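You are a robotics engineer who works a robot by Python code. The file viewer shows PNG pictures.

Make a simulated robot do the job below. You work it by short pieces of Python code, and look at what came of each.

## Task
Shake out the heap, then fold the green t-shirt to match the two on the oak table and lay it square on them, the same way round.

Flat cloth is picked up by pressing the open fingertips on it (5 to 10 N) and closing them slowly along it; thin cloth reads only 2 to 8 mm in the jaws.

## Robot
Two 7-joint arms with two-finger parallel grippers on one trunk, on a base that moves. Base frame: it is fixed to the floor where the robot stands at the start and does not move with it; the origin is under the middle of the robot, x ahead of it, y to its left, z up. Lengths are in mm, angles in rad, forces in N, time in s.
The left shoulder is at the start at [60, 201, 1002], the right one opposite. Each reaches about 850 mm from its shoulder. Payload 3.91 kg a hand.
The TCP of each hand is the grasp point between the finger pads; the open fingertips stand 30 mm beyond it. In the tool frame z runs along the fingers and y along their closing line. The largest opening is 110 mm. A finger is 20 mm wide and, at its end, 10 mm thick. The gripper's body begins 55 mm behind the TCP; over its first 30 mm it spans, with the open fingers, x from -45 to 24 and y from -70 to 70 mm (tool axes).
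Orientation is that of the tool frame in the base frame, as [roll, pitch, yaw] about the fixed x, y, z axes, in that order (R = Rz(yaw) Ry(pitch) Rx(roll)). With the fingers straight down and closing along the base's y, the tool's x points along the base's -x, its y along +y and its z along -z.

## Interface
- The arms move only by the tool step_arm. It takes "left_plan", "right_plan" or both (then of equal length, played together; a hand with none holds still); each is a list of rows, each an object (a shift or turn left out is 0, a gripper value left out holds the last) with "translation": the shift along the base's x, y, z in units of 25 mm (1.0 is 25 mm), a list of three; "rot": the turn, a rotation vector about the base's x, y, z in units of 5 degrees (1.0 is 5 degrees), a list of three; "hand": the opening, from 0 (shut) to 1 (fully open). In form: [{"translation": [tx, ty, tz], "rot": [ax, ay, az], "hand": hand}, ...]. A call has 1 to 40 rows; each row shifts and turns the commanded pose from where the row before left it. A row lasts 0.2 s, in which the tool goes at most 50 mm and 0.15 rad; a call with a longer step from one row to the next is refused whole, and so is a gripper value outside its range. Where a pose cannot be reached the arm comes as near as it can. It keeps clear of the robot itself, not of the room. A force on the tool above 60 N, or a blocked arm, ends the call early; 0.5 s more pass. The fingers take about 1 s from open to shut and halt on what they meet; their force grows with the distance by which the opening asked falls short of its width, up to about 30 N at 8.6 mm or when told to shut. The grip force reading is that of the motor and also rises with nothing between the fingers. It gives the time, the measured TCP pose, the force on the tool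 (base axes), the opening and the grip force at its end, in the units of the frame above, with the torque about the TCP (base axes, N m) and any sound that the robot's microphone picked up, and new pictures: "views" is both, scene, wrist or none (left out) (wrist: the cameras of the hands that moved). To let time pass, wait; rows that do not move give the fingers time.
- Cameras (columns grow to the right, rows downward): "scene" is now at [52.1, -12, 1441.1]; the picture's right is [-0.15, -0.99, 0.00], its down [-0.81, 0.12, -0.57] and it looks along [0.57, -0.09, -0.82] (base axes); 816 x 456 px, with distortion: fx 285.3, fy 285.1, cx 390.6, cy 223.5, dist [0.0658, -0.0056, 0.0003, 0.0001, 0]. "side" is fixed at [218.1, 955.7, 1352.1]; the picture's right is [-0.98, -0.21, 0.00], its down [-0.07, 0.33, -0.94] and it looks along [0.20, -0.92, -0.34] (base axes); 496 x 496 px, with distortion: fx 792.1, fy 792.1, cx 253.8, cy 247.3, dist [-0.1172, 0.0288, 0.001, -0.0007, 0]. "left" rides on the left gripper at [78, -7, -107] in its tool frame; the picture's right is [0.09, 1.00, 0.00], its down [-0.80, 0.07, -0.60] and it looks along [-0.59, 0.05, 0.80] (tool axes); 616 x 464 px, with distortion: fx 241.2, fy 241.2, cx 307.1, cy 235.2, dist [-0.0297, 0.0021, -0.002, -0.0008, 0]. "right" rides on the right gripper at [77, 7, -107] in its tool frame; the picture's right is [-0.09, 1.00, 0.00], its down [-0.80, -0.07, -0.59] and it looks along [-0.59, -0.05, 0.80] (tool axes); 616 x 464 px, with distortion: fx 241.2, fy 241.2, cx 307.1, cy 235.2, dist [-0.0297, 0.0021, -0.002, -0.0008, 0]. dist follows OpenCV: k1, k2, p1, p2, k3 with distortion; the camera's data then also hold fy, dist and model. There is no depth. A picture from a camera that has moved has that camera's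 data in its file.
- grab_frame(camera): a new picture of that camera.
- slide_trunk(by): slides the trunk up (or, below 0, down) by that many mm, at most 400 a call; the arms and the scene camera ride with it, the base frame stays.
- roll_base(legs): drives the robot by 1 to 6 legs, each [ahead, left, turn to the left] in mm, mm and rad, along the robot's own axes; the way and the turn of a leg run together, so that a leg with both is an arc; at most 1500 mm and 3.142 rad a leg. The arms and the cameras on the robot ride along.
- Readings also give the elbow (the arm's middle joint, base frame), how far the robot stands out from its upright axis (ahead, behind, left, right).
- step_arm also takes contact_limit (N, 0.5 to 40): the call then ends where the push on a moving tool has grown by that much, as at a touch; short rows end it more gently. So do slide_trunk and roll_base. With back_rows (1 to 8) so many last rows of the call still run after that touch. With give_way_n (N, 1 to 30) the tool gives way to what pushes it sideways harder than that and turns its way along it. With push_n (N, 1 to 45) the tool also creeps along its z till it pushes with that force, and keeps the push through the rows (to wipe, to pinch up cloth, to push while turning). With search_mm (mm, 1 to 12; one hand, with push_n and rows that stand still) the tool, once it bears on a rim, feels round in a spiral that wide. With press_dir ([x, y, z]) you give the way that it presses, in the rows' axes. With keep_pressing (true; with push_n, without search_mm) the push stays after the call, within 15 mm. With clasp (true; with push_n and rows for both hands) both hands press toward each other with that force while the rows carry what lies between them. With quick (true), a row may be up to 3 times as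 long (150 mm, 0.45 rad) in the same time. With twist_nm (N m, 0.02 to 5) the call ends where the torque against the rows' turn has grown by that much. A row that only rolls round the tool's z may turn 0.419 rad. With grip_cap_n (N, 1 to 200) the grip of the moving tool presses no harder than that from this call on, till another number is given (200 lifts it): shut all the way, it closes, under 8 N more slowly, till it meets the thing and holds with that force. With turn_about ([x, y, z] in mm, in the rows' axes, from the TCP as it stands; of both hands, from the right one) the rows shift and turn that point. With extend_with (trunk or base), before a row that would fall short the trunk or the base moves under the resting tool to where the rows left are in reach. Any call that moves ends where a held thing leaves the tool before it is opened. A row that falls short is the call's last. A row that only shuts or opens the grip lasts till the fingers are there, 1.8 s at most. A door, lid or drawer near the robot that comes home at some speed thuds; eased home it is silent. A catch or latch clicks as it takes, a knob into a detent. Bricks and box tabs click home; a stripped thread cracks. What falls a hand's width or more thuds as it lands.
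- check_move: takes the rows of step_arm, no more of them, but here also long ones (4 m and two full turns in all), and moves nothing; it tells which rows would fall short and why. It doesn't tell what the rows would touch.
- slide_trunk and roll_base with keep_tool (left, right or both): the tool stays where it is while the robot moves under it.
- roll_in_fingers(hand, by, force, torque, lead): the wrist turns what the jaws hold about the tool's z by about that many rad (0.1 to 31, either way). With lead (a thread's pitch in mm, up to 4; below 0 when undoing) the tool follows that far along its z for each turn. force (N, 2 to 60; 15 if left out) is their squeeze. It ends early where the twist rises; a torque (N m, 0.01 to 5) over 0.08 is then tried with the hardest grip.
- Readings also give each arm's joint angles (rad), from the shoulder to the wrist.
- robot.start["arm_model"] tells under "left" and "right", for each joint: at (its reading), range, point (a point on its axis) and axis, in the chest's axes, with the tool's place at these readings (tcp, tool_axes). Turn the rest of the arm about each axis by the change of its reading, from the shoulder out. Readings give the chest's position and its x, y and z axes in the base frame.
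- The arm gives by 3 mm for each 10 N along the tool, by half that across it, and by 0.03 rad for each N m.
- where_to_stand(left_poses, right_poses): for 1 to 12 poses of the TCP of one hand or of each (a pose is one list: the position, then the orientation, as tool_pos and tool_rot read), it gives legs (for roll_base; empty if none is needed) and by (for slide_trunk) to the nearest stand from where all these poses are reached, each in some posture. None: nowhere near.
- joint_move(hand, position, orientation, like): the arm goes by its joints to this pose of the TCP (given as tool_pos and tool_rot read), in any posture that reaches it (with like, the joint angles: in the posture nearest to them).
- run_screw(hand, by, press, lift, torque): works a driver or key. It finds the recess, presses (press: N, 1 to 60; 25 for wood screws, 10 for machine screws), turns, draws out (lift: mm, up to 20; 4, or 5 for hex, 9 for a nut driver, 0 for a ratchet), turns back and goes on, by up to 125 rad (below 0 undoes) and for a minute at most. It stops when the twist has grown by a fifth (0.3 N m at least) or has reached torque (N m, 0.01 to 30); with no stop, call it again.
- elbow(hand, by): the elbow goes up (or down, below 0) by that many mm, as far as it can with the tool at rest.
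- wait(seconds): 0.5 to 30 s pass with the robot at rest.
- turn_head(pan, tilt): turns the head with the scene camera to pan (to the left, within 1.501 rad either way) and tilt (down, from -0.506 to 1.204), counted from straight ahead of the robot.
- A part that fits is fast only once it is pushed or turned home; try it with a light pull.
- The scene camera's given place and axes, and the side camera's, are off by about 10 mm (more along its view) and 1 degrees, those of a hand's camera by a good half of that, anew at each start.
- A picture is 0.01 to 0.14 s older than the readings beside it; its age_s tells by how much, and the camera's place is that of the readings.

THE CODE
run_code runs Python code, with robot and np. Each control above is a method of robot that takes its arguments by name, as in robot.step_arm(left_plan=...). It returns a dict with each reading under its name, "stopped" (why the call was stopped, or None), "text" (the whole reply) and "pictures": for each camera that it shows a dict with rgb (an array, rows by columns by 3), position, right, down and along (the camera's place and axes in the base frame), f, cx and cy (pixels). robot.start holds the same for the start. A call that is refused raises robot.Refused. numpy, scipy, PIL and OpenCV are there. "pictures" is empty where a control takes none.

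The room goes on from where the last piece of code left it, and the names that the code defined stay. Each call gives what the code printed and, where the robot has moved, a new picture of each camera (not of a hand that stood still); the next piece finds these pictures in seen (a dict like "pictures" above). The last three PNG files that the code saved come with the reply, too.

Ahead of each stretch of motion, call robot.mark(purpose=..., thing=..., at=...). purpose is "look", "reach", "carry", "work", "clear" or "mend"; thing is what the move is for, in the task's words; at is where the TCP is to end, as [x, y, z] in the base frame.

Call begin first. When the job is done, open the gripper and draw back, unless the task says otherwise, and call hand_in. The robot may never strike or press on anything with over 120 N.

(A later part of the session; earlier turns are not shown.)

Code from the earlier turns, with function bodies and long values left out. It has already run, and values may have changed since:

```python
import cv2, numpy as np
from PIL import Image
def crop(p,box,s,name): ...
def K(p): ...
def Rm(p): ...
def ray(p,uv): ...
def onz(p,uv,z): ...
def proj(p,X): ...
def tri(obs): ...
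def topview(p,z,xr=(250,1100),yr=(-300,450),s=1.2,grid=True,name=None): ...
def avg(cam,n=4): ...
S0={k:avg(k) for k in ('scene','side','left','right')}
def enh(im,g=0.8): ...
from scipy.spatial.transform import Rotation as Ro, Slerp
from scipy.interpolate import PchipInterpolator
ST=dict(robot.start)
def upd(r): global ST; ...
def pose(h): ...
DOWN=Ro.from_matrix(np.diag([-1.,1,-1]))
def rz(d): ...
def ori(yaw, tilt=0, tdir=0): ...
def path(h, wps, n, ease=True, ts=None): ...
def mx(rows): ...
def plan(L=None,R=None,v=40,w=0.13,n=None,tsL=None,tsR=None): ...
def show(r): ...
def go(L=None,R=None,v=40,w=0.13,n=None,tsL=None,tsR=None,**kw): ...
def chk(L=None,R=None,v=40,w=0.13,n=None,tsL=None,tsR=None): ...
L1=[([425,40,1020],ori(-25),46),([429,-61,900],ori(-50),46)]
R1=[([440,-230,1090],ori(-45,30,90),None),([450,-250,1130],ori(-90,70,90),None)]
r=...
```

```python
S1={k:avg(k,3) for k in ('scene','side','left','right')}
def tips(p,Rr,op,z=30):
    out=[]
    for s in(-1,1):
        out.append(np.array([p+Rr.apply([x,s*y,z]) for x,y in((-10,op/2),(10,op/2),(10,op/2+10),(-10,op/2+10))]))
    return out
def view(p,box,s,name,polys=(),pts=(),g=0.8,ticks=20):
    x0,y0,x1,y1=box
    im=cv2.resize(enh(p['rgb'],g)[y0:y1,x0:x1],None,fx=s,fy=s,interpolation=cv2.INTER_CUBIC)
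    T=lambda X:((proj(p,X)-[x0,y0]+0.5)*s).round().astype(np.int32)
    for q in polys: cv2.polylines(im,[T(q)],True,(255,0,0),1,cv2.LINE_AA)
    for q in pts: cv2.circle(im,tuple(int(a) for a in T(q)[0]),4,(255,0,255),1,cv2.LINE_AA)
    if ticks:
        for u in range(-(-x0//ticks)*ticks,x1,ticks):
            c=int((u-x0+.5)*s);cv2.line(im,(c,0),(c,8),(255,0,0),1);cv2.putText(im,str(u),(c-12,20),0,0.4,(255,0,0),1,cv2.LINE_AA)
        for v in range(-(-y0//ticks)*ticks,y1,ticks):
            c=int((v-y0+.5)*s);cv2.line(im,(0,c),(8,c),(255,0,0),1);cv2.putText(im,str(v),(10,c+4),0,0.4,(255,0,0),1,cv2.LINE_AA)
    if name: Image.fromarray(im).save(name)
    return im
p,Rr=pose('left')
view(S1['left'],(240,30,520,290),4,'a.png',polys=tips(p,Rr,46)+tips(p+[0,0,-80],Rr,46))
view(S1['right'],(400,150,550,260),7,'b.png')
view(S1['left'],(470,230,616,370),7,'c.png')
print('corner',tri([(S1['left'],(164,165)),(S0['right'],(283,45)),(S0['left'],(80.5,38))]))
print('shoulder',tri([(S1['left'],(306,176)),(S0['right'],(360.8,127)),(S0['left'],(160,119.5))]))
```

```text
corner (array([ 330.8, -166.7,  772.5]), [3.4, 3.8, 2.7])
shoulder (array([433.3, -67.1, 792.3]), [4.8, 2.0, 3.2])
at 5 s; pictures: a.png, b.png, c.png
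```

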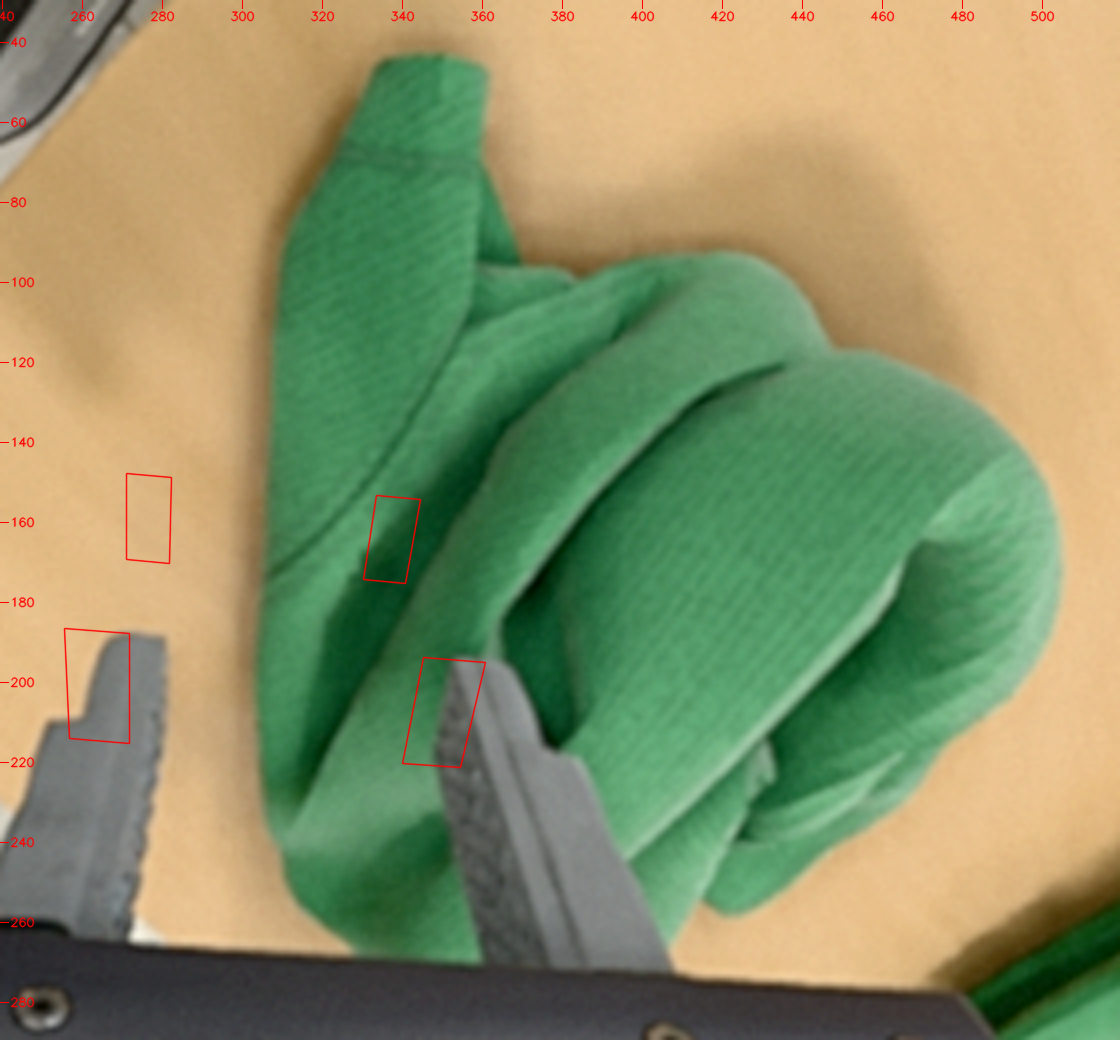

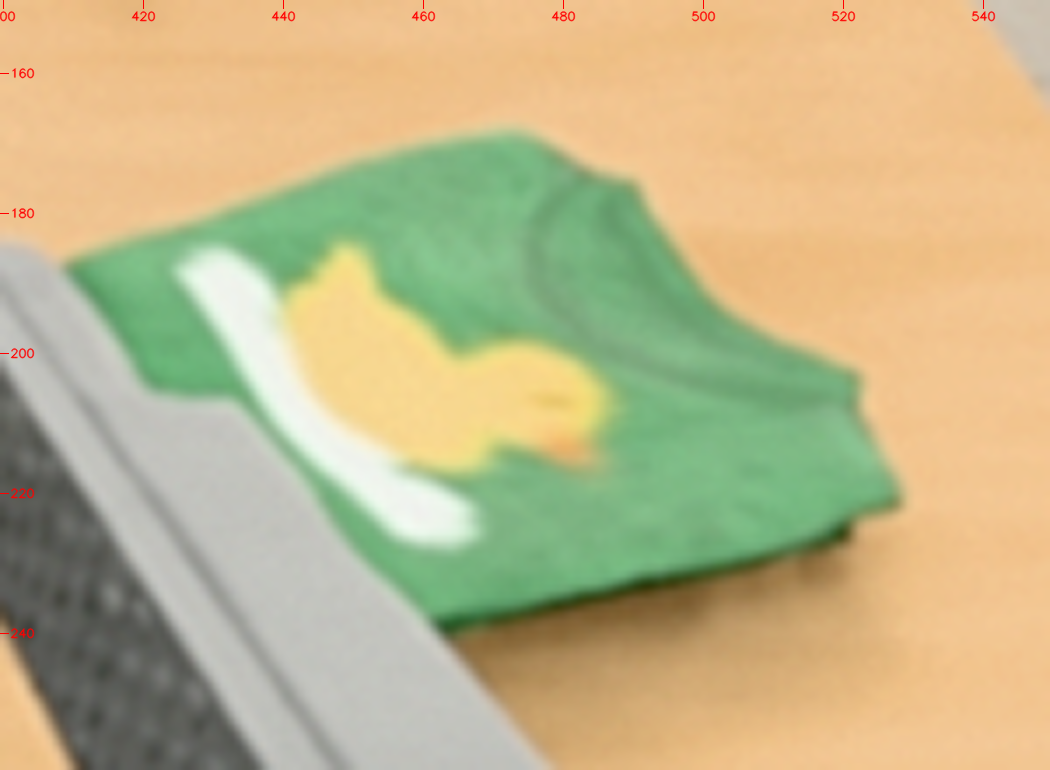

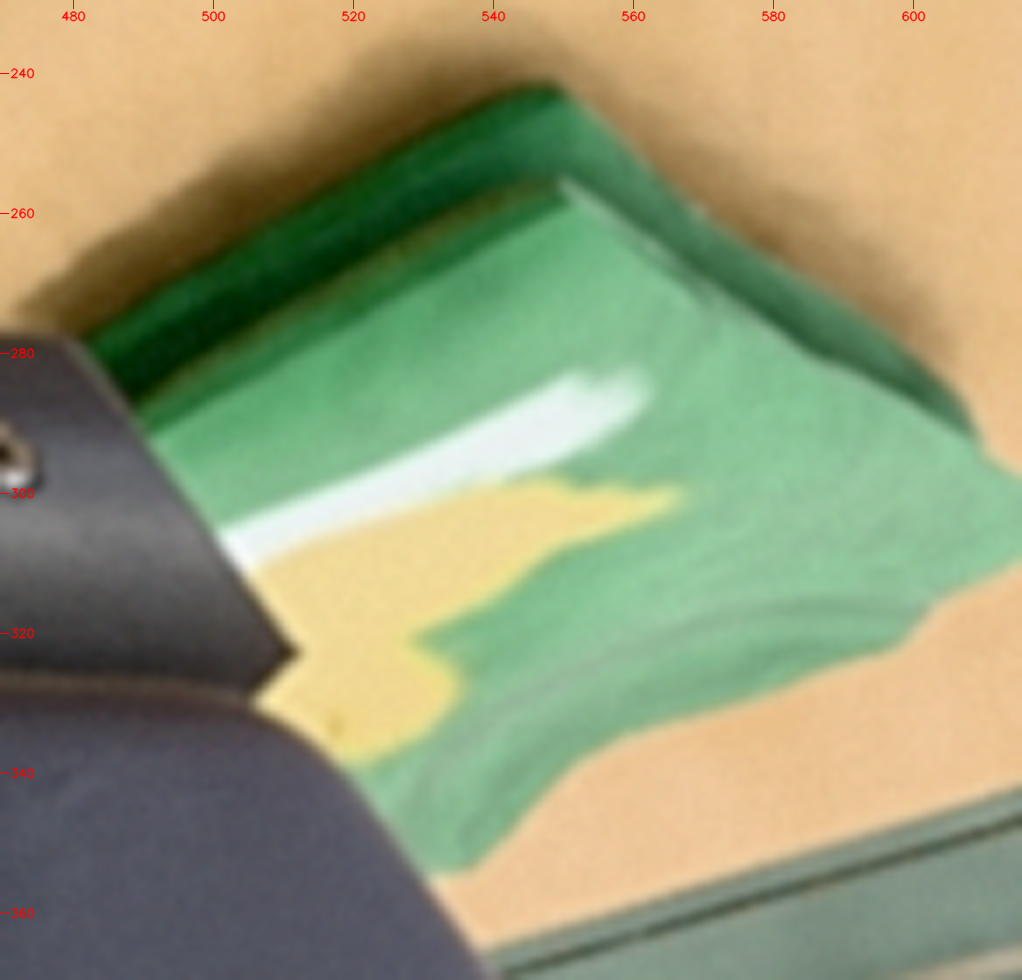

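```python
p,Rr=pose('left')
tgt=p+Rr.apply([2,-3,0]); print(tgt)
robot.mark(purpose='reach',thing='green t-shirt heap, its free shoulder',at=[tgt[0],tgt[1],812])
r=go([([tgt[0],tgt[1],836],ori(-50),46)],v=25)
r=go([([tgt[0],tgt[1],796],ori(-50),46)],n=10,contact_limit=5,views='wrist')
print(r['text'])
```

```text
[424.31752517 -62.10727458 900.30122205]
t 6.0 stopped None
left [424.6, -61.1, 838.3] [3.142, 0.002, 2.264] F [0.0, 0.3, 5.3] open 46.3 grip 0.0 q [-0.504, 0.923, 0.168, 1.618, -0.545, 0.897, 0.148] elb [296.0, 149.0, 1238.0]
right [449.7, -251.0, 1130.2] [-3.138, -1.222, 1.565] F [-0.2, 0.7, 0.0] open 110.0 grip 0.1 q [0.325, 0.333, -0.084, 1.396, 0.827, 1.77, 1.182] elb [165.0, -344.0, 1290.0]
t 7.3 stopped stopped in row 3 (left hand): the force on the tool changed by as much as was asked; the commanded pose now lies on the row's line, as far along as the tool got
left [424.9, -61.4, 838.4] [3.135, 0.0, 2.264] F [-0.5, -0.1, 4.3] open 46.2 grip 0.1 q [-0.511, 0.923, 0.164, 1.616, -0.548, 0.899, 0.154] elb [295.0, 147.0, 1238.0]
right [450.0, -251.0, 1130.1] [-3.136, -1.222, 1.565] F [-0.2, 0.4, -0.3] open 110.0 grip 0.1 q [0.325, 0.335, -0.084, 1.395, 0.827, 1.772, 1.182] elb [165.0, -344.0, 1289.0]
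time_s: 7.3
left_tool_pos: [424.9, -61.4, 838.4]
left_tool_rot: [3.135, 0.0, 2.264]
left_force: [-0.5, -0.1, 4.3]
left_moment: [0.14, -0.1, 0.02]
left_opening: 46.2
left_grasp_force: 0.1
left_joint angles: [-0.511, 0.923, 0.164, 1.616, -0.548, 0.899, 0.154]
left_elbow: [295.0, 147.0, 1238.0]
right_tool_pos: [450.0, -251.0, 1130.1]
right_tool_rot: [-3.136, -1.222, 1.565]
right_force: [-0.2, 0.4, -0.3]
right_moment: [0.01, -0.02, 0.0]
right_opening: 110.0
right_grasp_force: 0.1
right_joint angles: [0.325, 0.335, -0.084, 1.395, 0.827, 1.772, 1.182]
right_elbow: [165.0, -344.0, 1289.0]
left joints allow a turn about the tool's z of: [3.491, -4.014]
trunk travel left (down, up): [-446.0, 144.0]
robot x, y, heading: [-1.5, -0.0, 0.001]
stands out: [520.0, 290.0, 300.0, 500.0]
chest position: [1.7, -1.0, 1001.3]
chest axes: [[1.0, 0.0, -0.0017], [0.0, 1.0, 0.001], [0.0017, -0.001, 1.0]]
head pan, tilt: [-0.15, 0.96]
stopped in row 3 (left hand): the force on the tool changed by as much as was asked; the commanded pose now lies on the row's line, as far along as the tool got
at 7 s; pictures: scene, left, side
```

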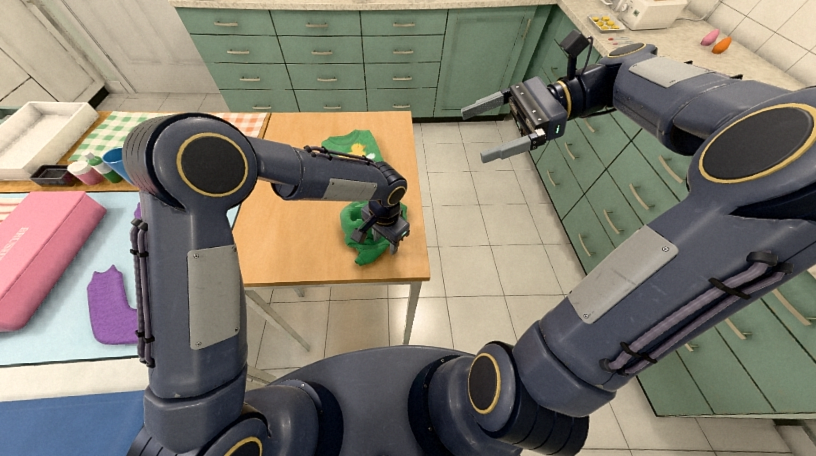

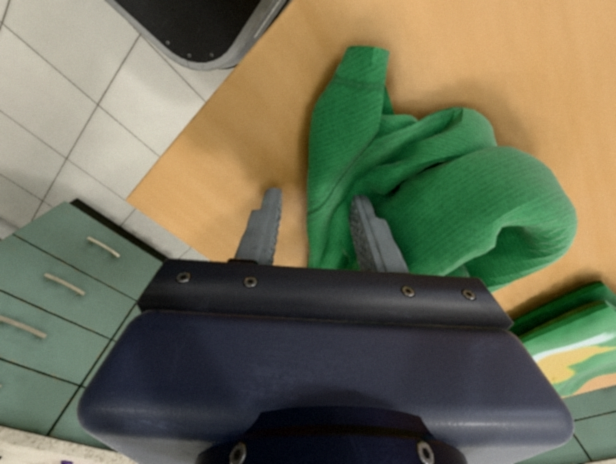

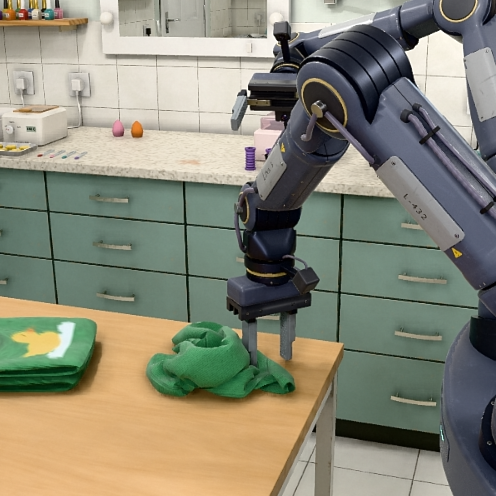

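```python
S2={k:avg(k,3) for k in ('scene','side','left','right')}
p,Rr=pose('left')
view(S2['left'],(240,30,520,290),4,'a.png')
view(S2['side'],(140,290,340,420),6,'b.png',polys=tips(p,Rr,46))
view(S2['right'],(250,170,400,290),7,'c.png',polys=tips(p,Rr,46))
print('corner',tri([(S1['left'],(164,165)),(S2['left'],(126,203)),(S0['left'],(80.5,38))]))
print('shoulder',tri([(S1['left'],(306,174)),(S2['left'],(307,213)),(S0['left'],(160,119.5))]))
```

```text
corner (array([ 335. , -155.8,  790.8]), [1.6, 3.7, 5.2])
shoulder (array([436.7, -72. , 784.7]), [0.3, 4.2, 4.4])
at 7 s; pictures: a.png, b.png, c.png
```

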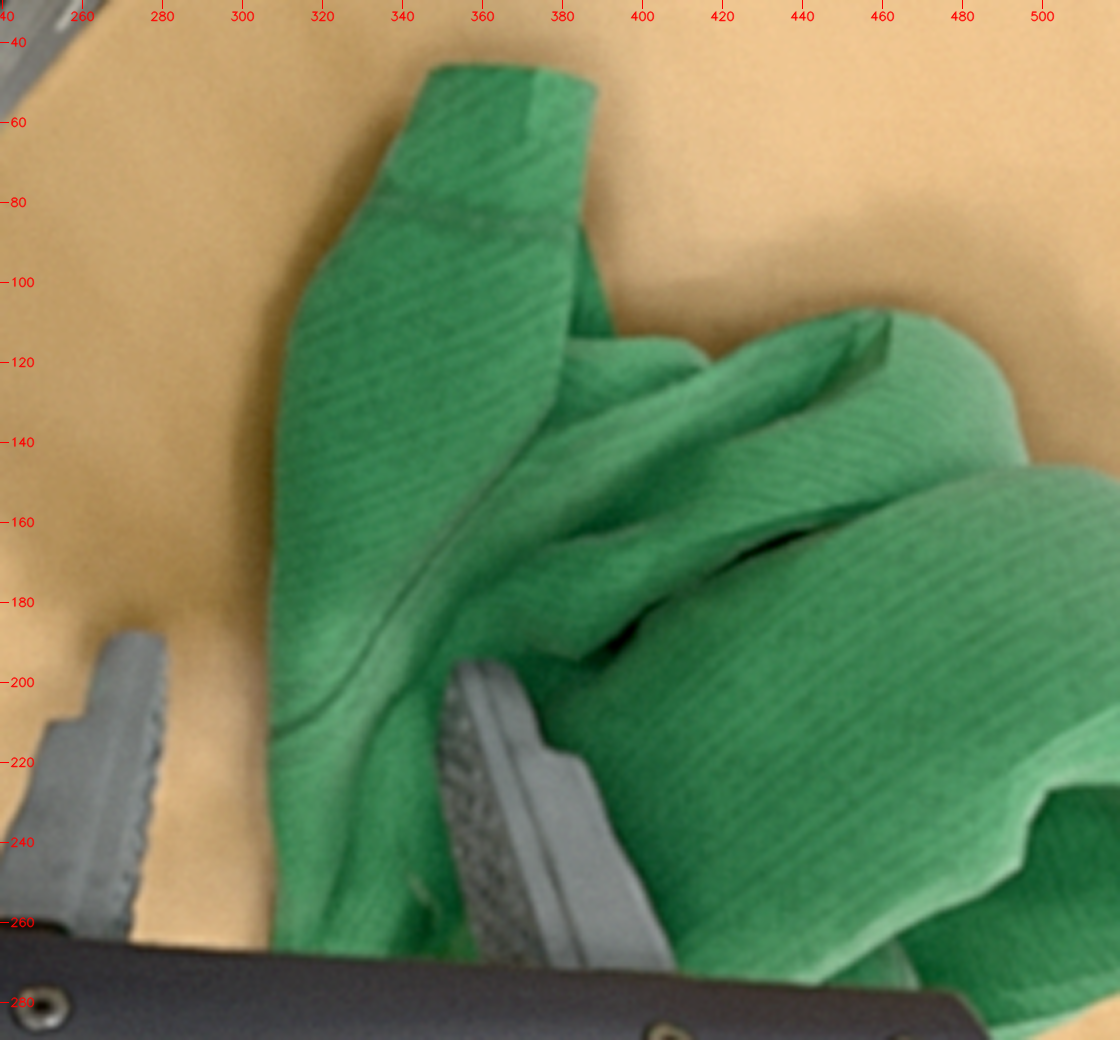

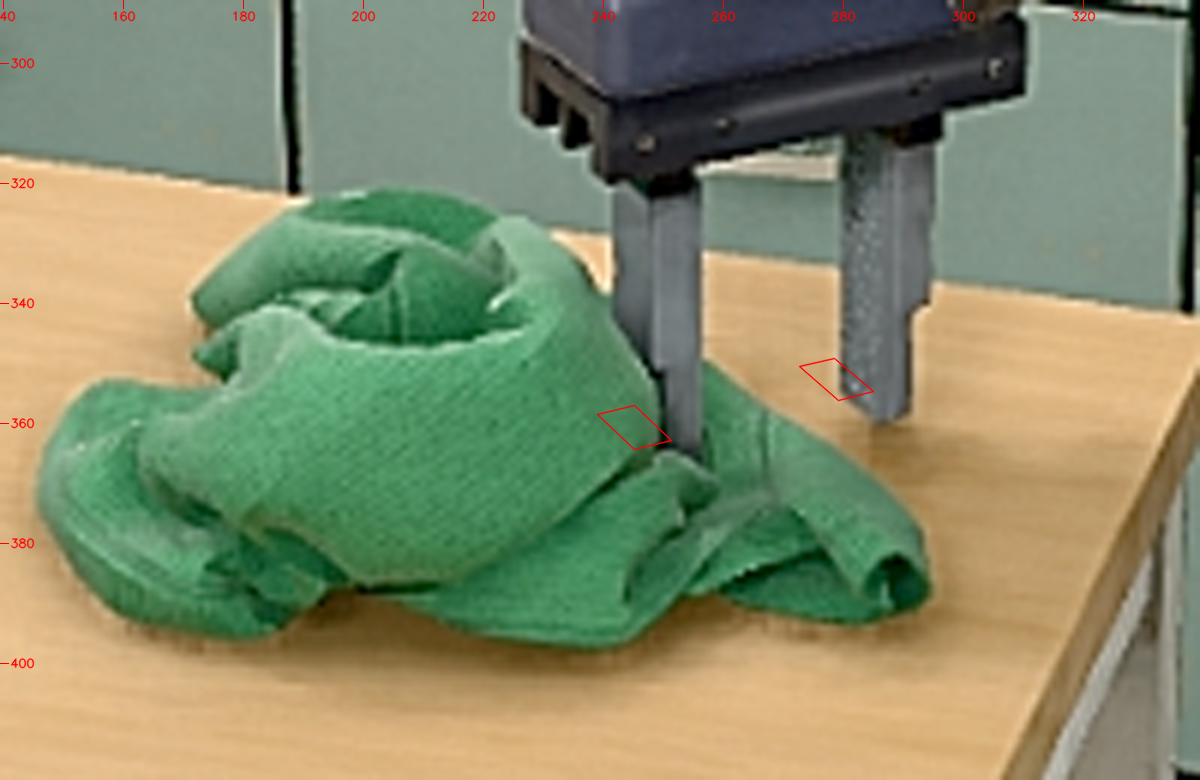

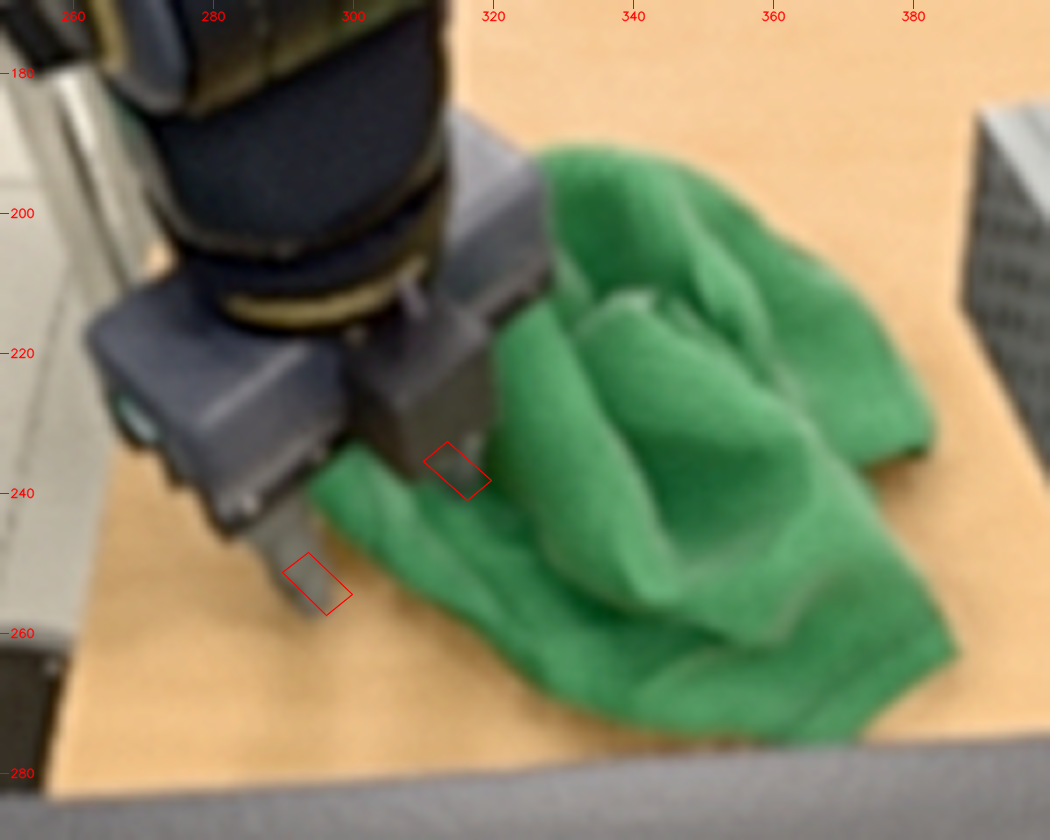

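```python
p,Rr=pose('left')
tgt=p+Rr.apply([24,0,0]); print(tgt)
robot.mark(purpose='reach',thing='green t-shirt heap, its free shoulder',at=[tgt[0],tgt[1],820])
r=go([(p+[0,0,14]+Rr.apply([4,0,0]),ori(-50),34),([tgt[0],tgt[1],856],ori(-50),34),([tgt[0],tgt[1],840],ori(-50),34)],n=6)
r=go([([tgt[0],tgt[1],805],ori(-50),34)],n=9,contact_limit=5)
print(r['left_moment'])
```

```text
[409.56388644 -42.93913272 838.4       ]
t 8.8 stopped None
left [409.1, -43.0, 839.7] [-3.135, 0.002, 2.272] F [-0.3, 0.2, 1.9] open 34.1 grip 0.1 q [-0.49, 0.866, 0.162, 1.714, -0.543, 0.855, 0.161] elb [287.0, 163.0, 1249.0]
right [450.1, -251.1, 1130.0] [-3.136, -1.222, 1.564] F [-0.1, 0.2, -0.3] open 110.0 grip 0.1 q [0.325, 0.333, -0.084, 1.395, 0.827, 1.772, 1.182] elb [165.0, -344.0, 1289.0]
t 10.2 stopped stopped in row 3 (left hand): the force on the tool changed by as much as was asked; the commanded pose now lies on the row's line, as far along as the tool got
left [409.1, -42.8, 838.5] [-3.136, 0.002, 2.272] F [-0.8, -0.7, 3.4] open 34.1 grip 0.0 q [-0.492, 0.867, 0.159, 1.714, -0.546, 0.852, 0.162] elb [287.0, 162.0, 1249.0]
right [450.1, -251.1, 1130.0] [-3.136, -1.222, 1.564] F [-0.5, 0.6, -0.1] open 110.0 grip 0.1 q [0.325, 0.335, -0.084, 1.395, 0.827, 1.772, 1.182] elb [165.0, -344.0, 1289.0]
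[0.09, -0.08, 0.0]
at 10 s; pictures: scene, left, side
```

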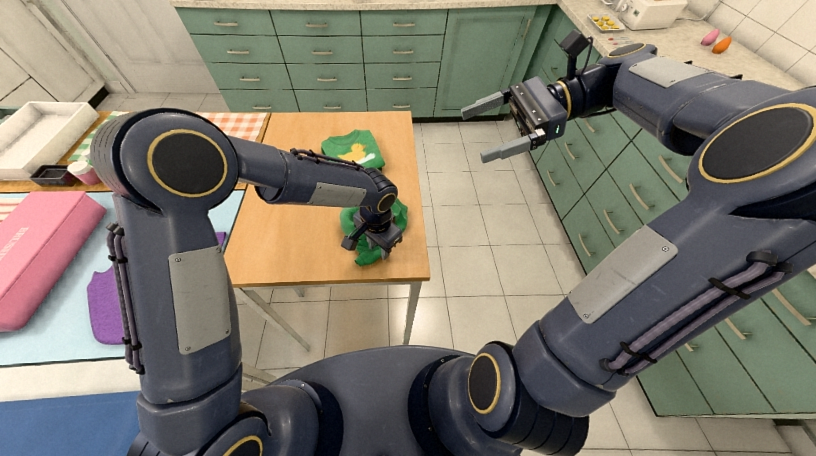

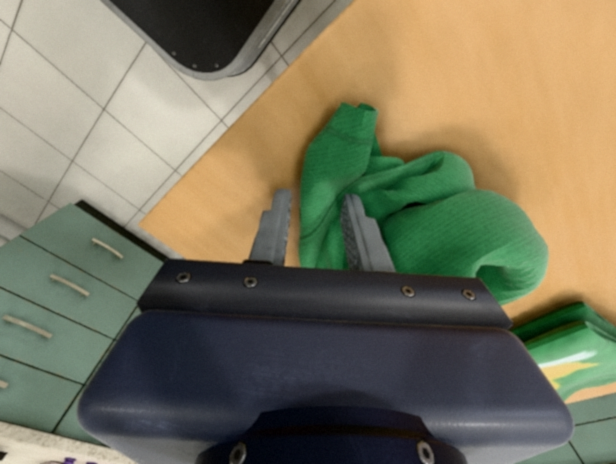

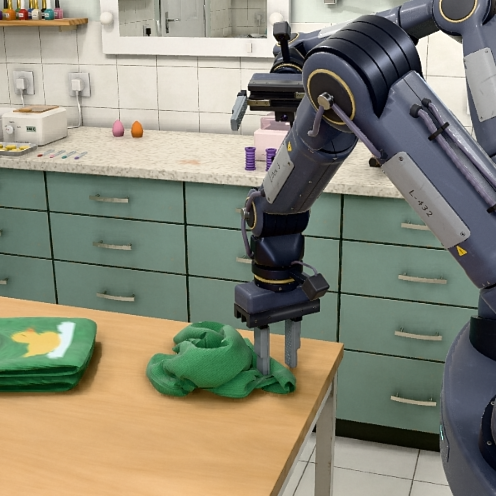

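```python
S3={k:avg(k,3) for k in ('scene','side','left','right')}
p,Rr=pose('left')
view(S3['left'],(240,80,480,290),5,'a.png')
view(S3['side'],(200,300,360,420),7,'b.png',polys=tips(p,Rr,34))
view(S3['right'],(250,170,400,290),7,'c.png',polys=tips(p,Rr,34))
```

```text
at 10 s; pictures: a.png, b.png, c.png
```

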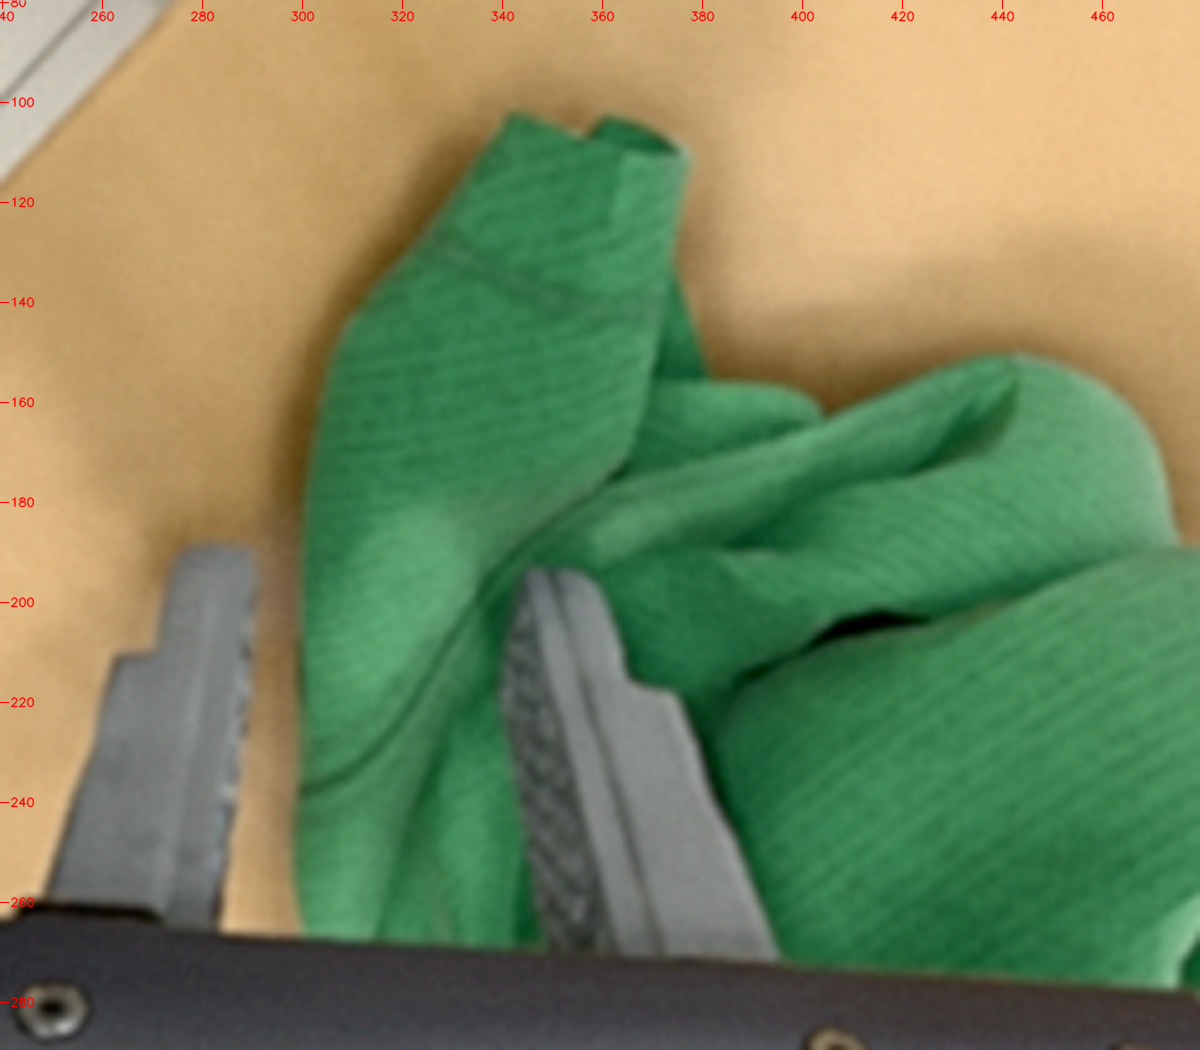

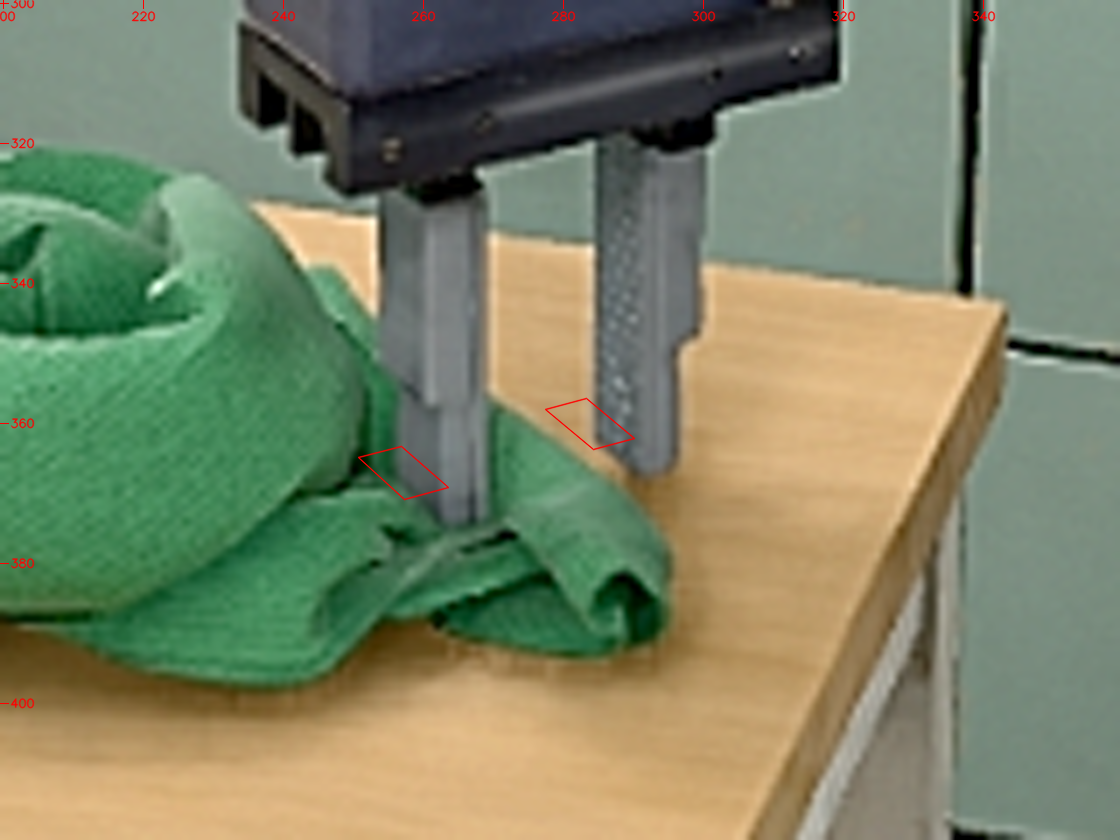

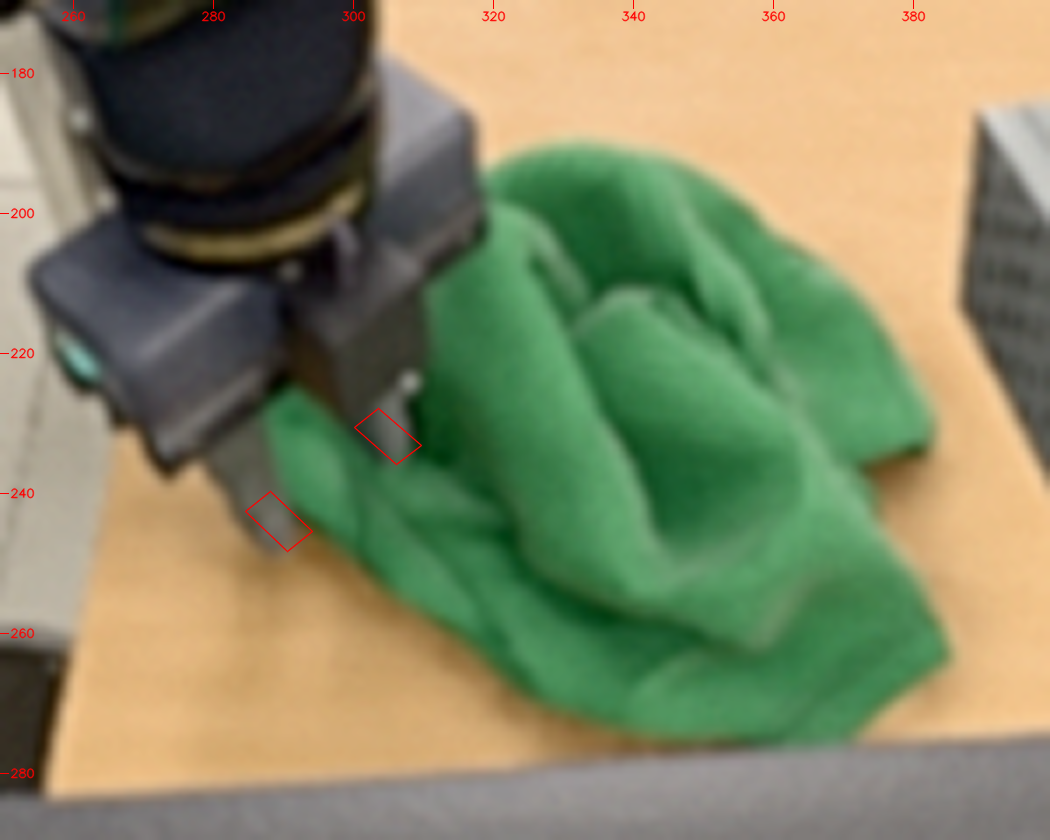

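```python
p,Rr=pose('left')
robot.mark(purpose='reach',thing='green t-shirt heap, pinch its shoulder',at=p.tolist())
rows=[{'hand':34/110}]*2+[{'hand':o/110} for o in (28,22,16,10,4,0,0)]
r=upd(robot.step_arm(left_plan=rows,push_n=8)); show(r)
```

```text
t 13.8 stopped None
left [409.5, -43.0, 835.3] [-3.138, 0.005, 2.271] F [1.0, 1.8, 10.1] open 3.3 grip 29.5 q [-0.492, 0.874, 0.155, 1.716, -0.552, 0.841, 0.162] elb [288.0, 161.0, 1248.0]
right [449.9, -250.9, 1130.1] [-3.136, -1.222, 1.566] F [-0.2, 0.3, -0.1] open 110.0 grip 0.1 q [0.325, 0.335, -0.084, 1.395, 0.827, 1.772, 1.182] elb [165.0, -344.0, 1289.0]
at 14 s; pictures: scene, left, side
```

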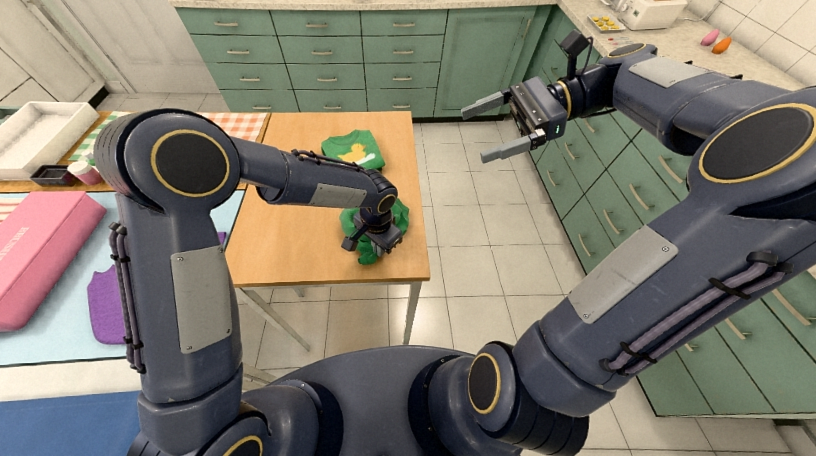

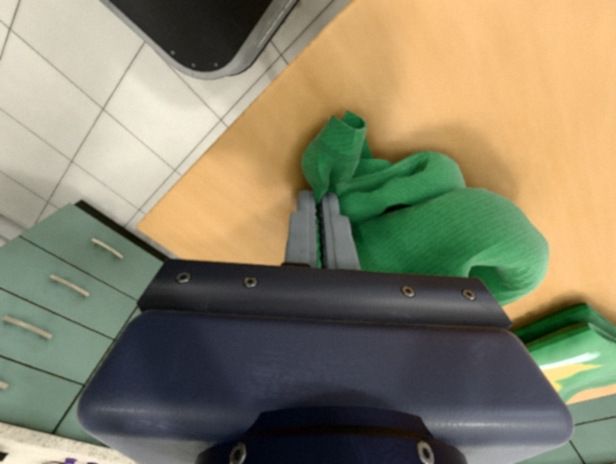

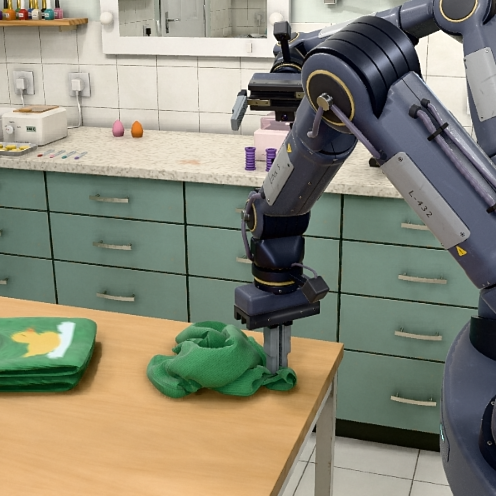

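```python
p,Rr=pose('left')
for z,t in ((1270,0),(1270,20),(1300,30)):
    L1=[([420,-35,920],ori(-50),0),([460,20,1100],ori(-50,t/2,-10),0),([470,70,z],ori(-50,t,-10),0)]
    chk(L1,v=35)
```

```text
17 rows: left hand would fall short: row 15, 16, 17 (row 15: joint 6 at its end (1 is at the shoulder); short by 17.0 mm and 0.0 rad; the last pose is in reach with the trunk moved by 50.0 mm; with extend_with the robot looks for a place from which the rows are in reach)
17 rows: every row is in reach
18 rows: every row is in reach
at 14 s; pictures: scene, side
```

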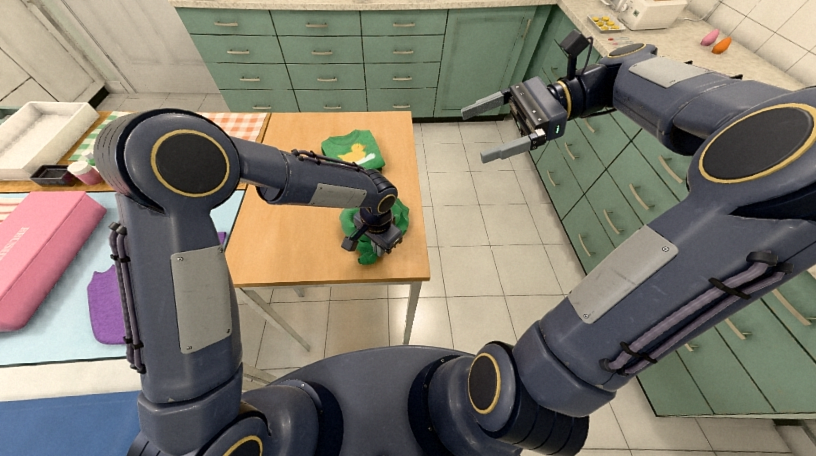

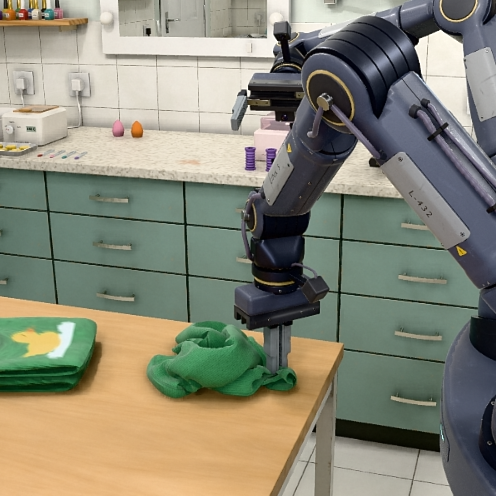

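```python
robot.mark(purpose='work',thing='green t-shirt, lift the heap to shake it out',at=[470,70,1290])
L1=[([420,-35,920],ori(-50),0),([460,20,1100],ori(-50,15,0),0),([470,70,1290],ori(-50,30,0),0)]
r=go(L1,v=30)
```

```text
t 18.3 stopped None
left [469.4, 70.2, 1286.8] [2.728, 0.328, 2.196] F [-0.5, -0.2, -0.3] open 3.2 grip 29.9 q [-0.607, 0.339, 0.215, 1.005, -0.67, 1.621, -0.265] elb [152.0, 250.0, 1323.0]
right [450.0, -250.6, 1130.1] [-3.136, -1.222, 1.564] F [0.1, 0.2, -0.2] open 110.0 grip 0.0 q [0.325, 0.335, -0.084, 1.395, 0.827, 1.772, 1.182] elb [165.0, -344.0, 1289.0]
at 19 s; pictures: scene, left, side
```

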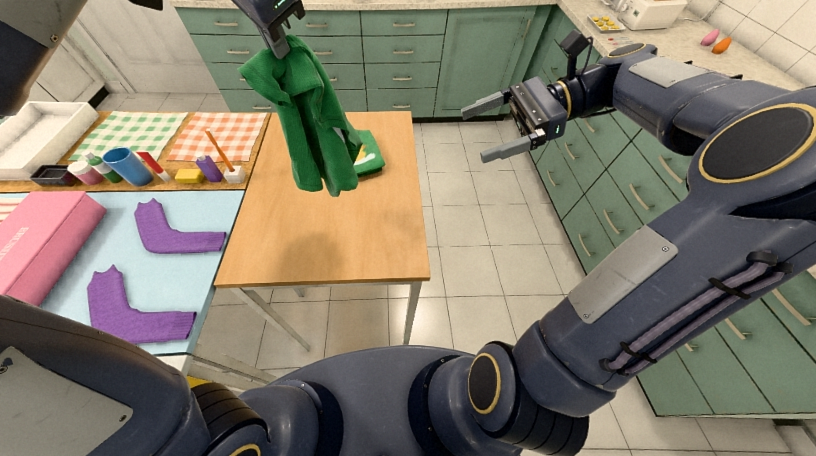

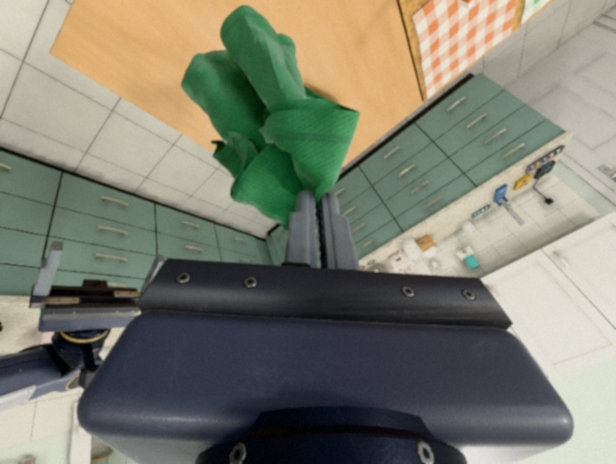

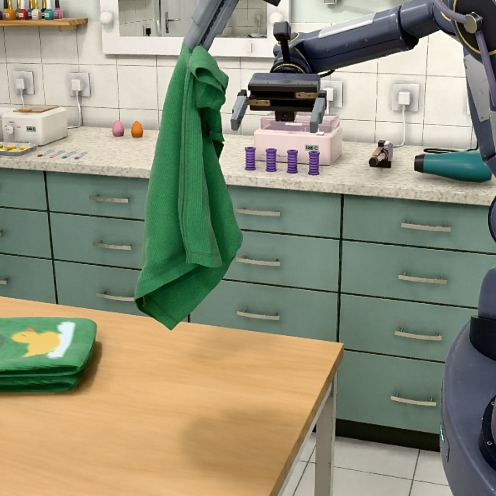

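```python
S4={k:avg(k,3) for k in ('scene','side','left','right')}
view(S4['side'],(110,20,280,340),3.5,'a.png',g=0.7)
view(S4['right'],(0,0,616,300),2.2,'b.png',g=0.7,ticks=50)
view(S4['scene'],(220,20,400,210),6,'c.png',g=0.7)
```

```text
at 19 s; pictures: a.png, b.png, c.png
```

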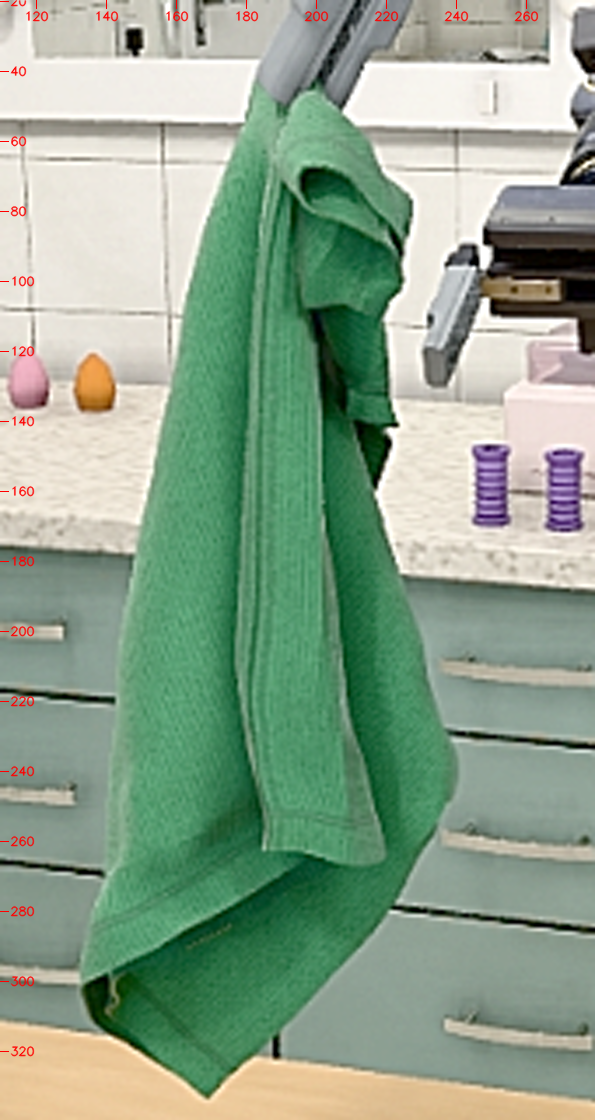

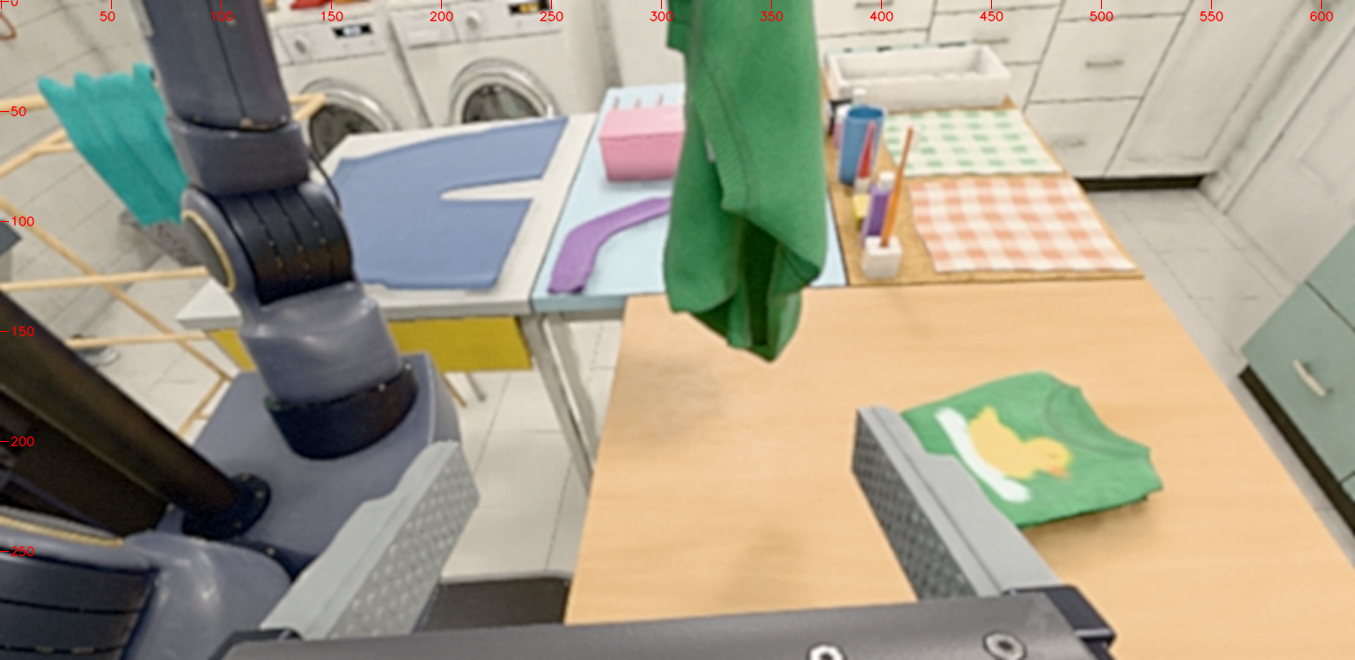

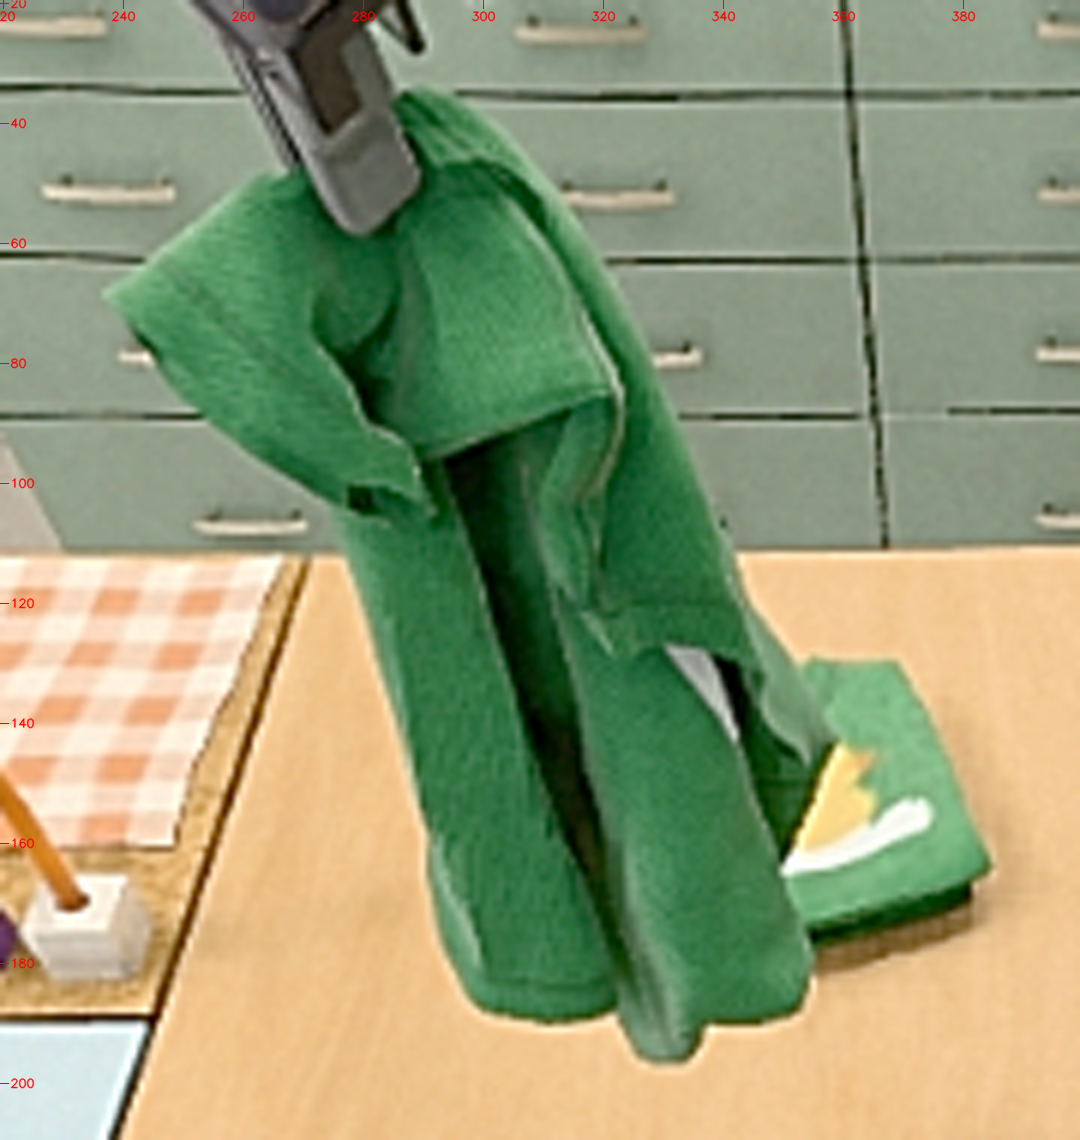

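```python
robot.mark(purpose='work',thing='green t-shirt, shake it out',at=[470,70,1287])
def T(x,y,z): return {'translation':[x/25,y/25,z/25]}
rows=[]
for i in range(3): rows+=[T(-15,25,-70),T(15,-25,70)]
rows+=[T(0,0,0)]*3
print(robot.check_move(left_plan=rows)['text'])
r=upd(robot.step_arm(left_plan=rows,quick=True)); show(r)
```

```text
every row is in reach
t 21.4 stopped None
left [469.0, 70.4, 1286.8] [2.728, 0.328, 2.196] F [-0.1, -0.2, -0.1] open 3.2 grip 29.8 q [-0.6, 0.337, 0.227, 1.007, -0.674, 1.623, -0.262] elb [152.0, 251.0, 1323.0]
right [450.1, -250.7, 1130.0] [-3.135, -1.222, 1.564] F [-0.4, 0.0, 0.1] open 110.0 grip 0.1 q [0.325, 0.335, -0.084, 1.395, 0.827, 1.772, 1.182] elb [165.0, -344.0, 1289.0]
at 22 s; pictures: scene, side
```

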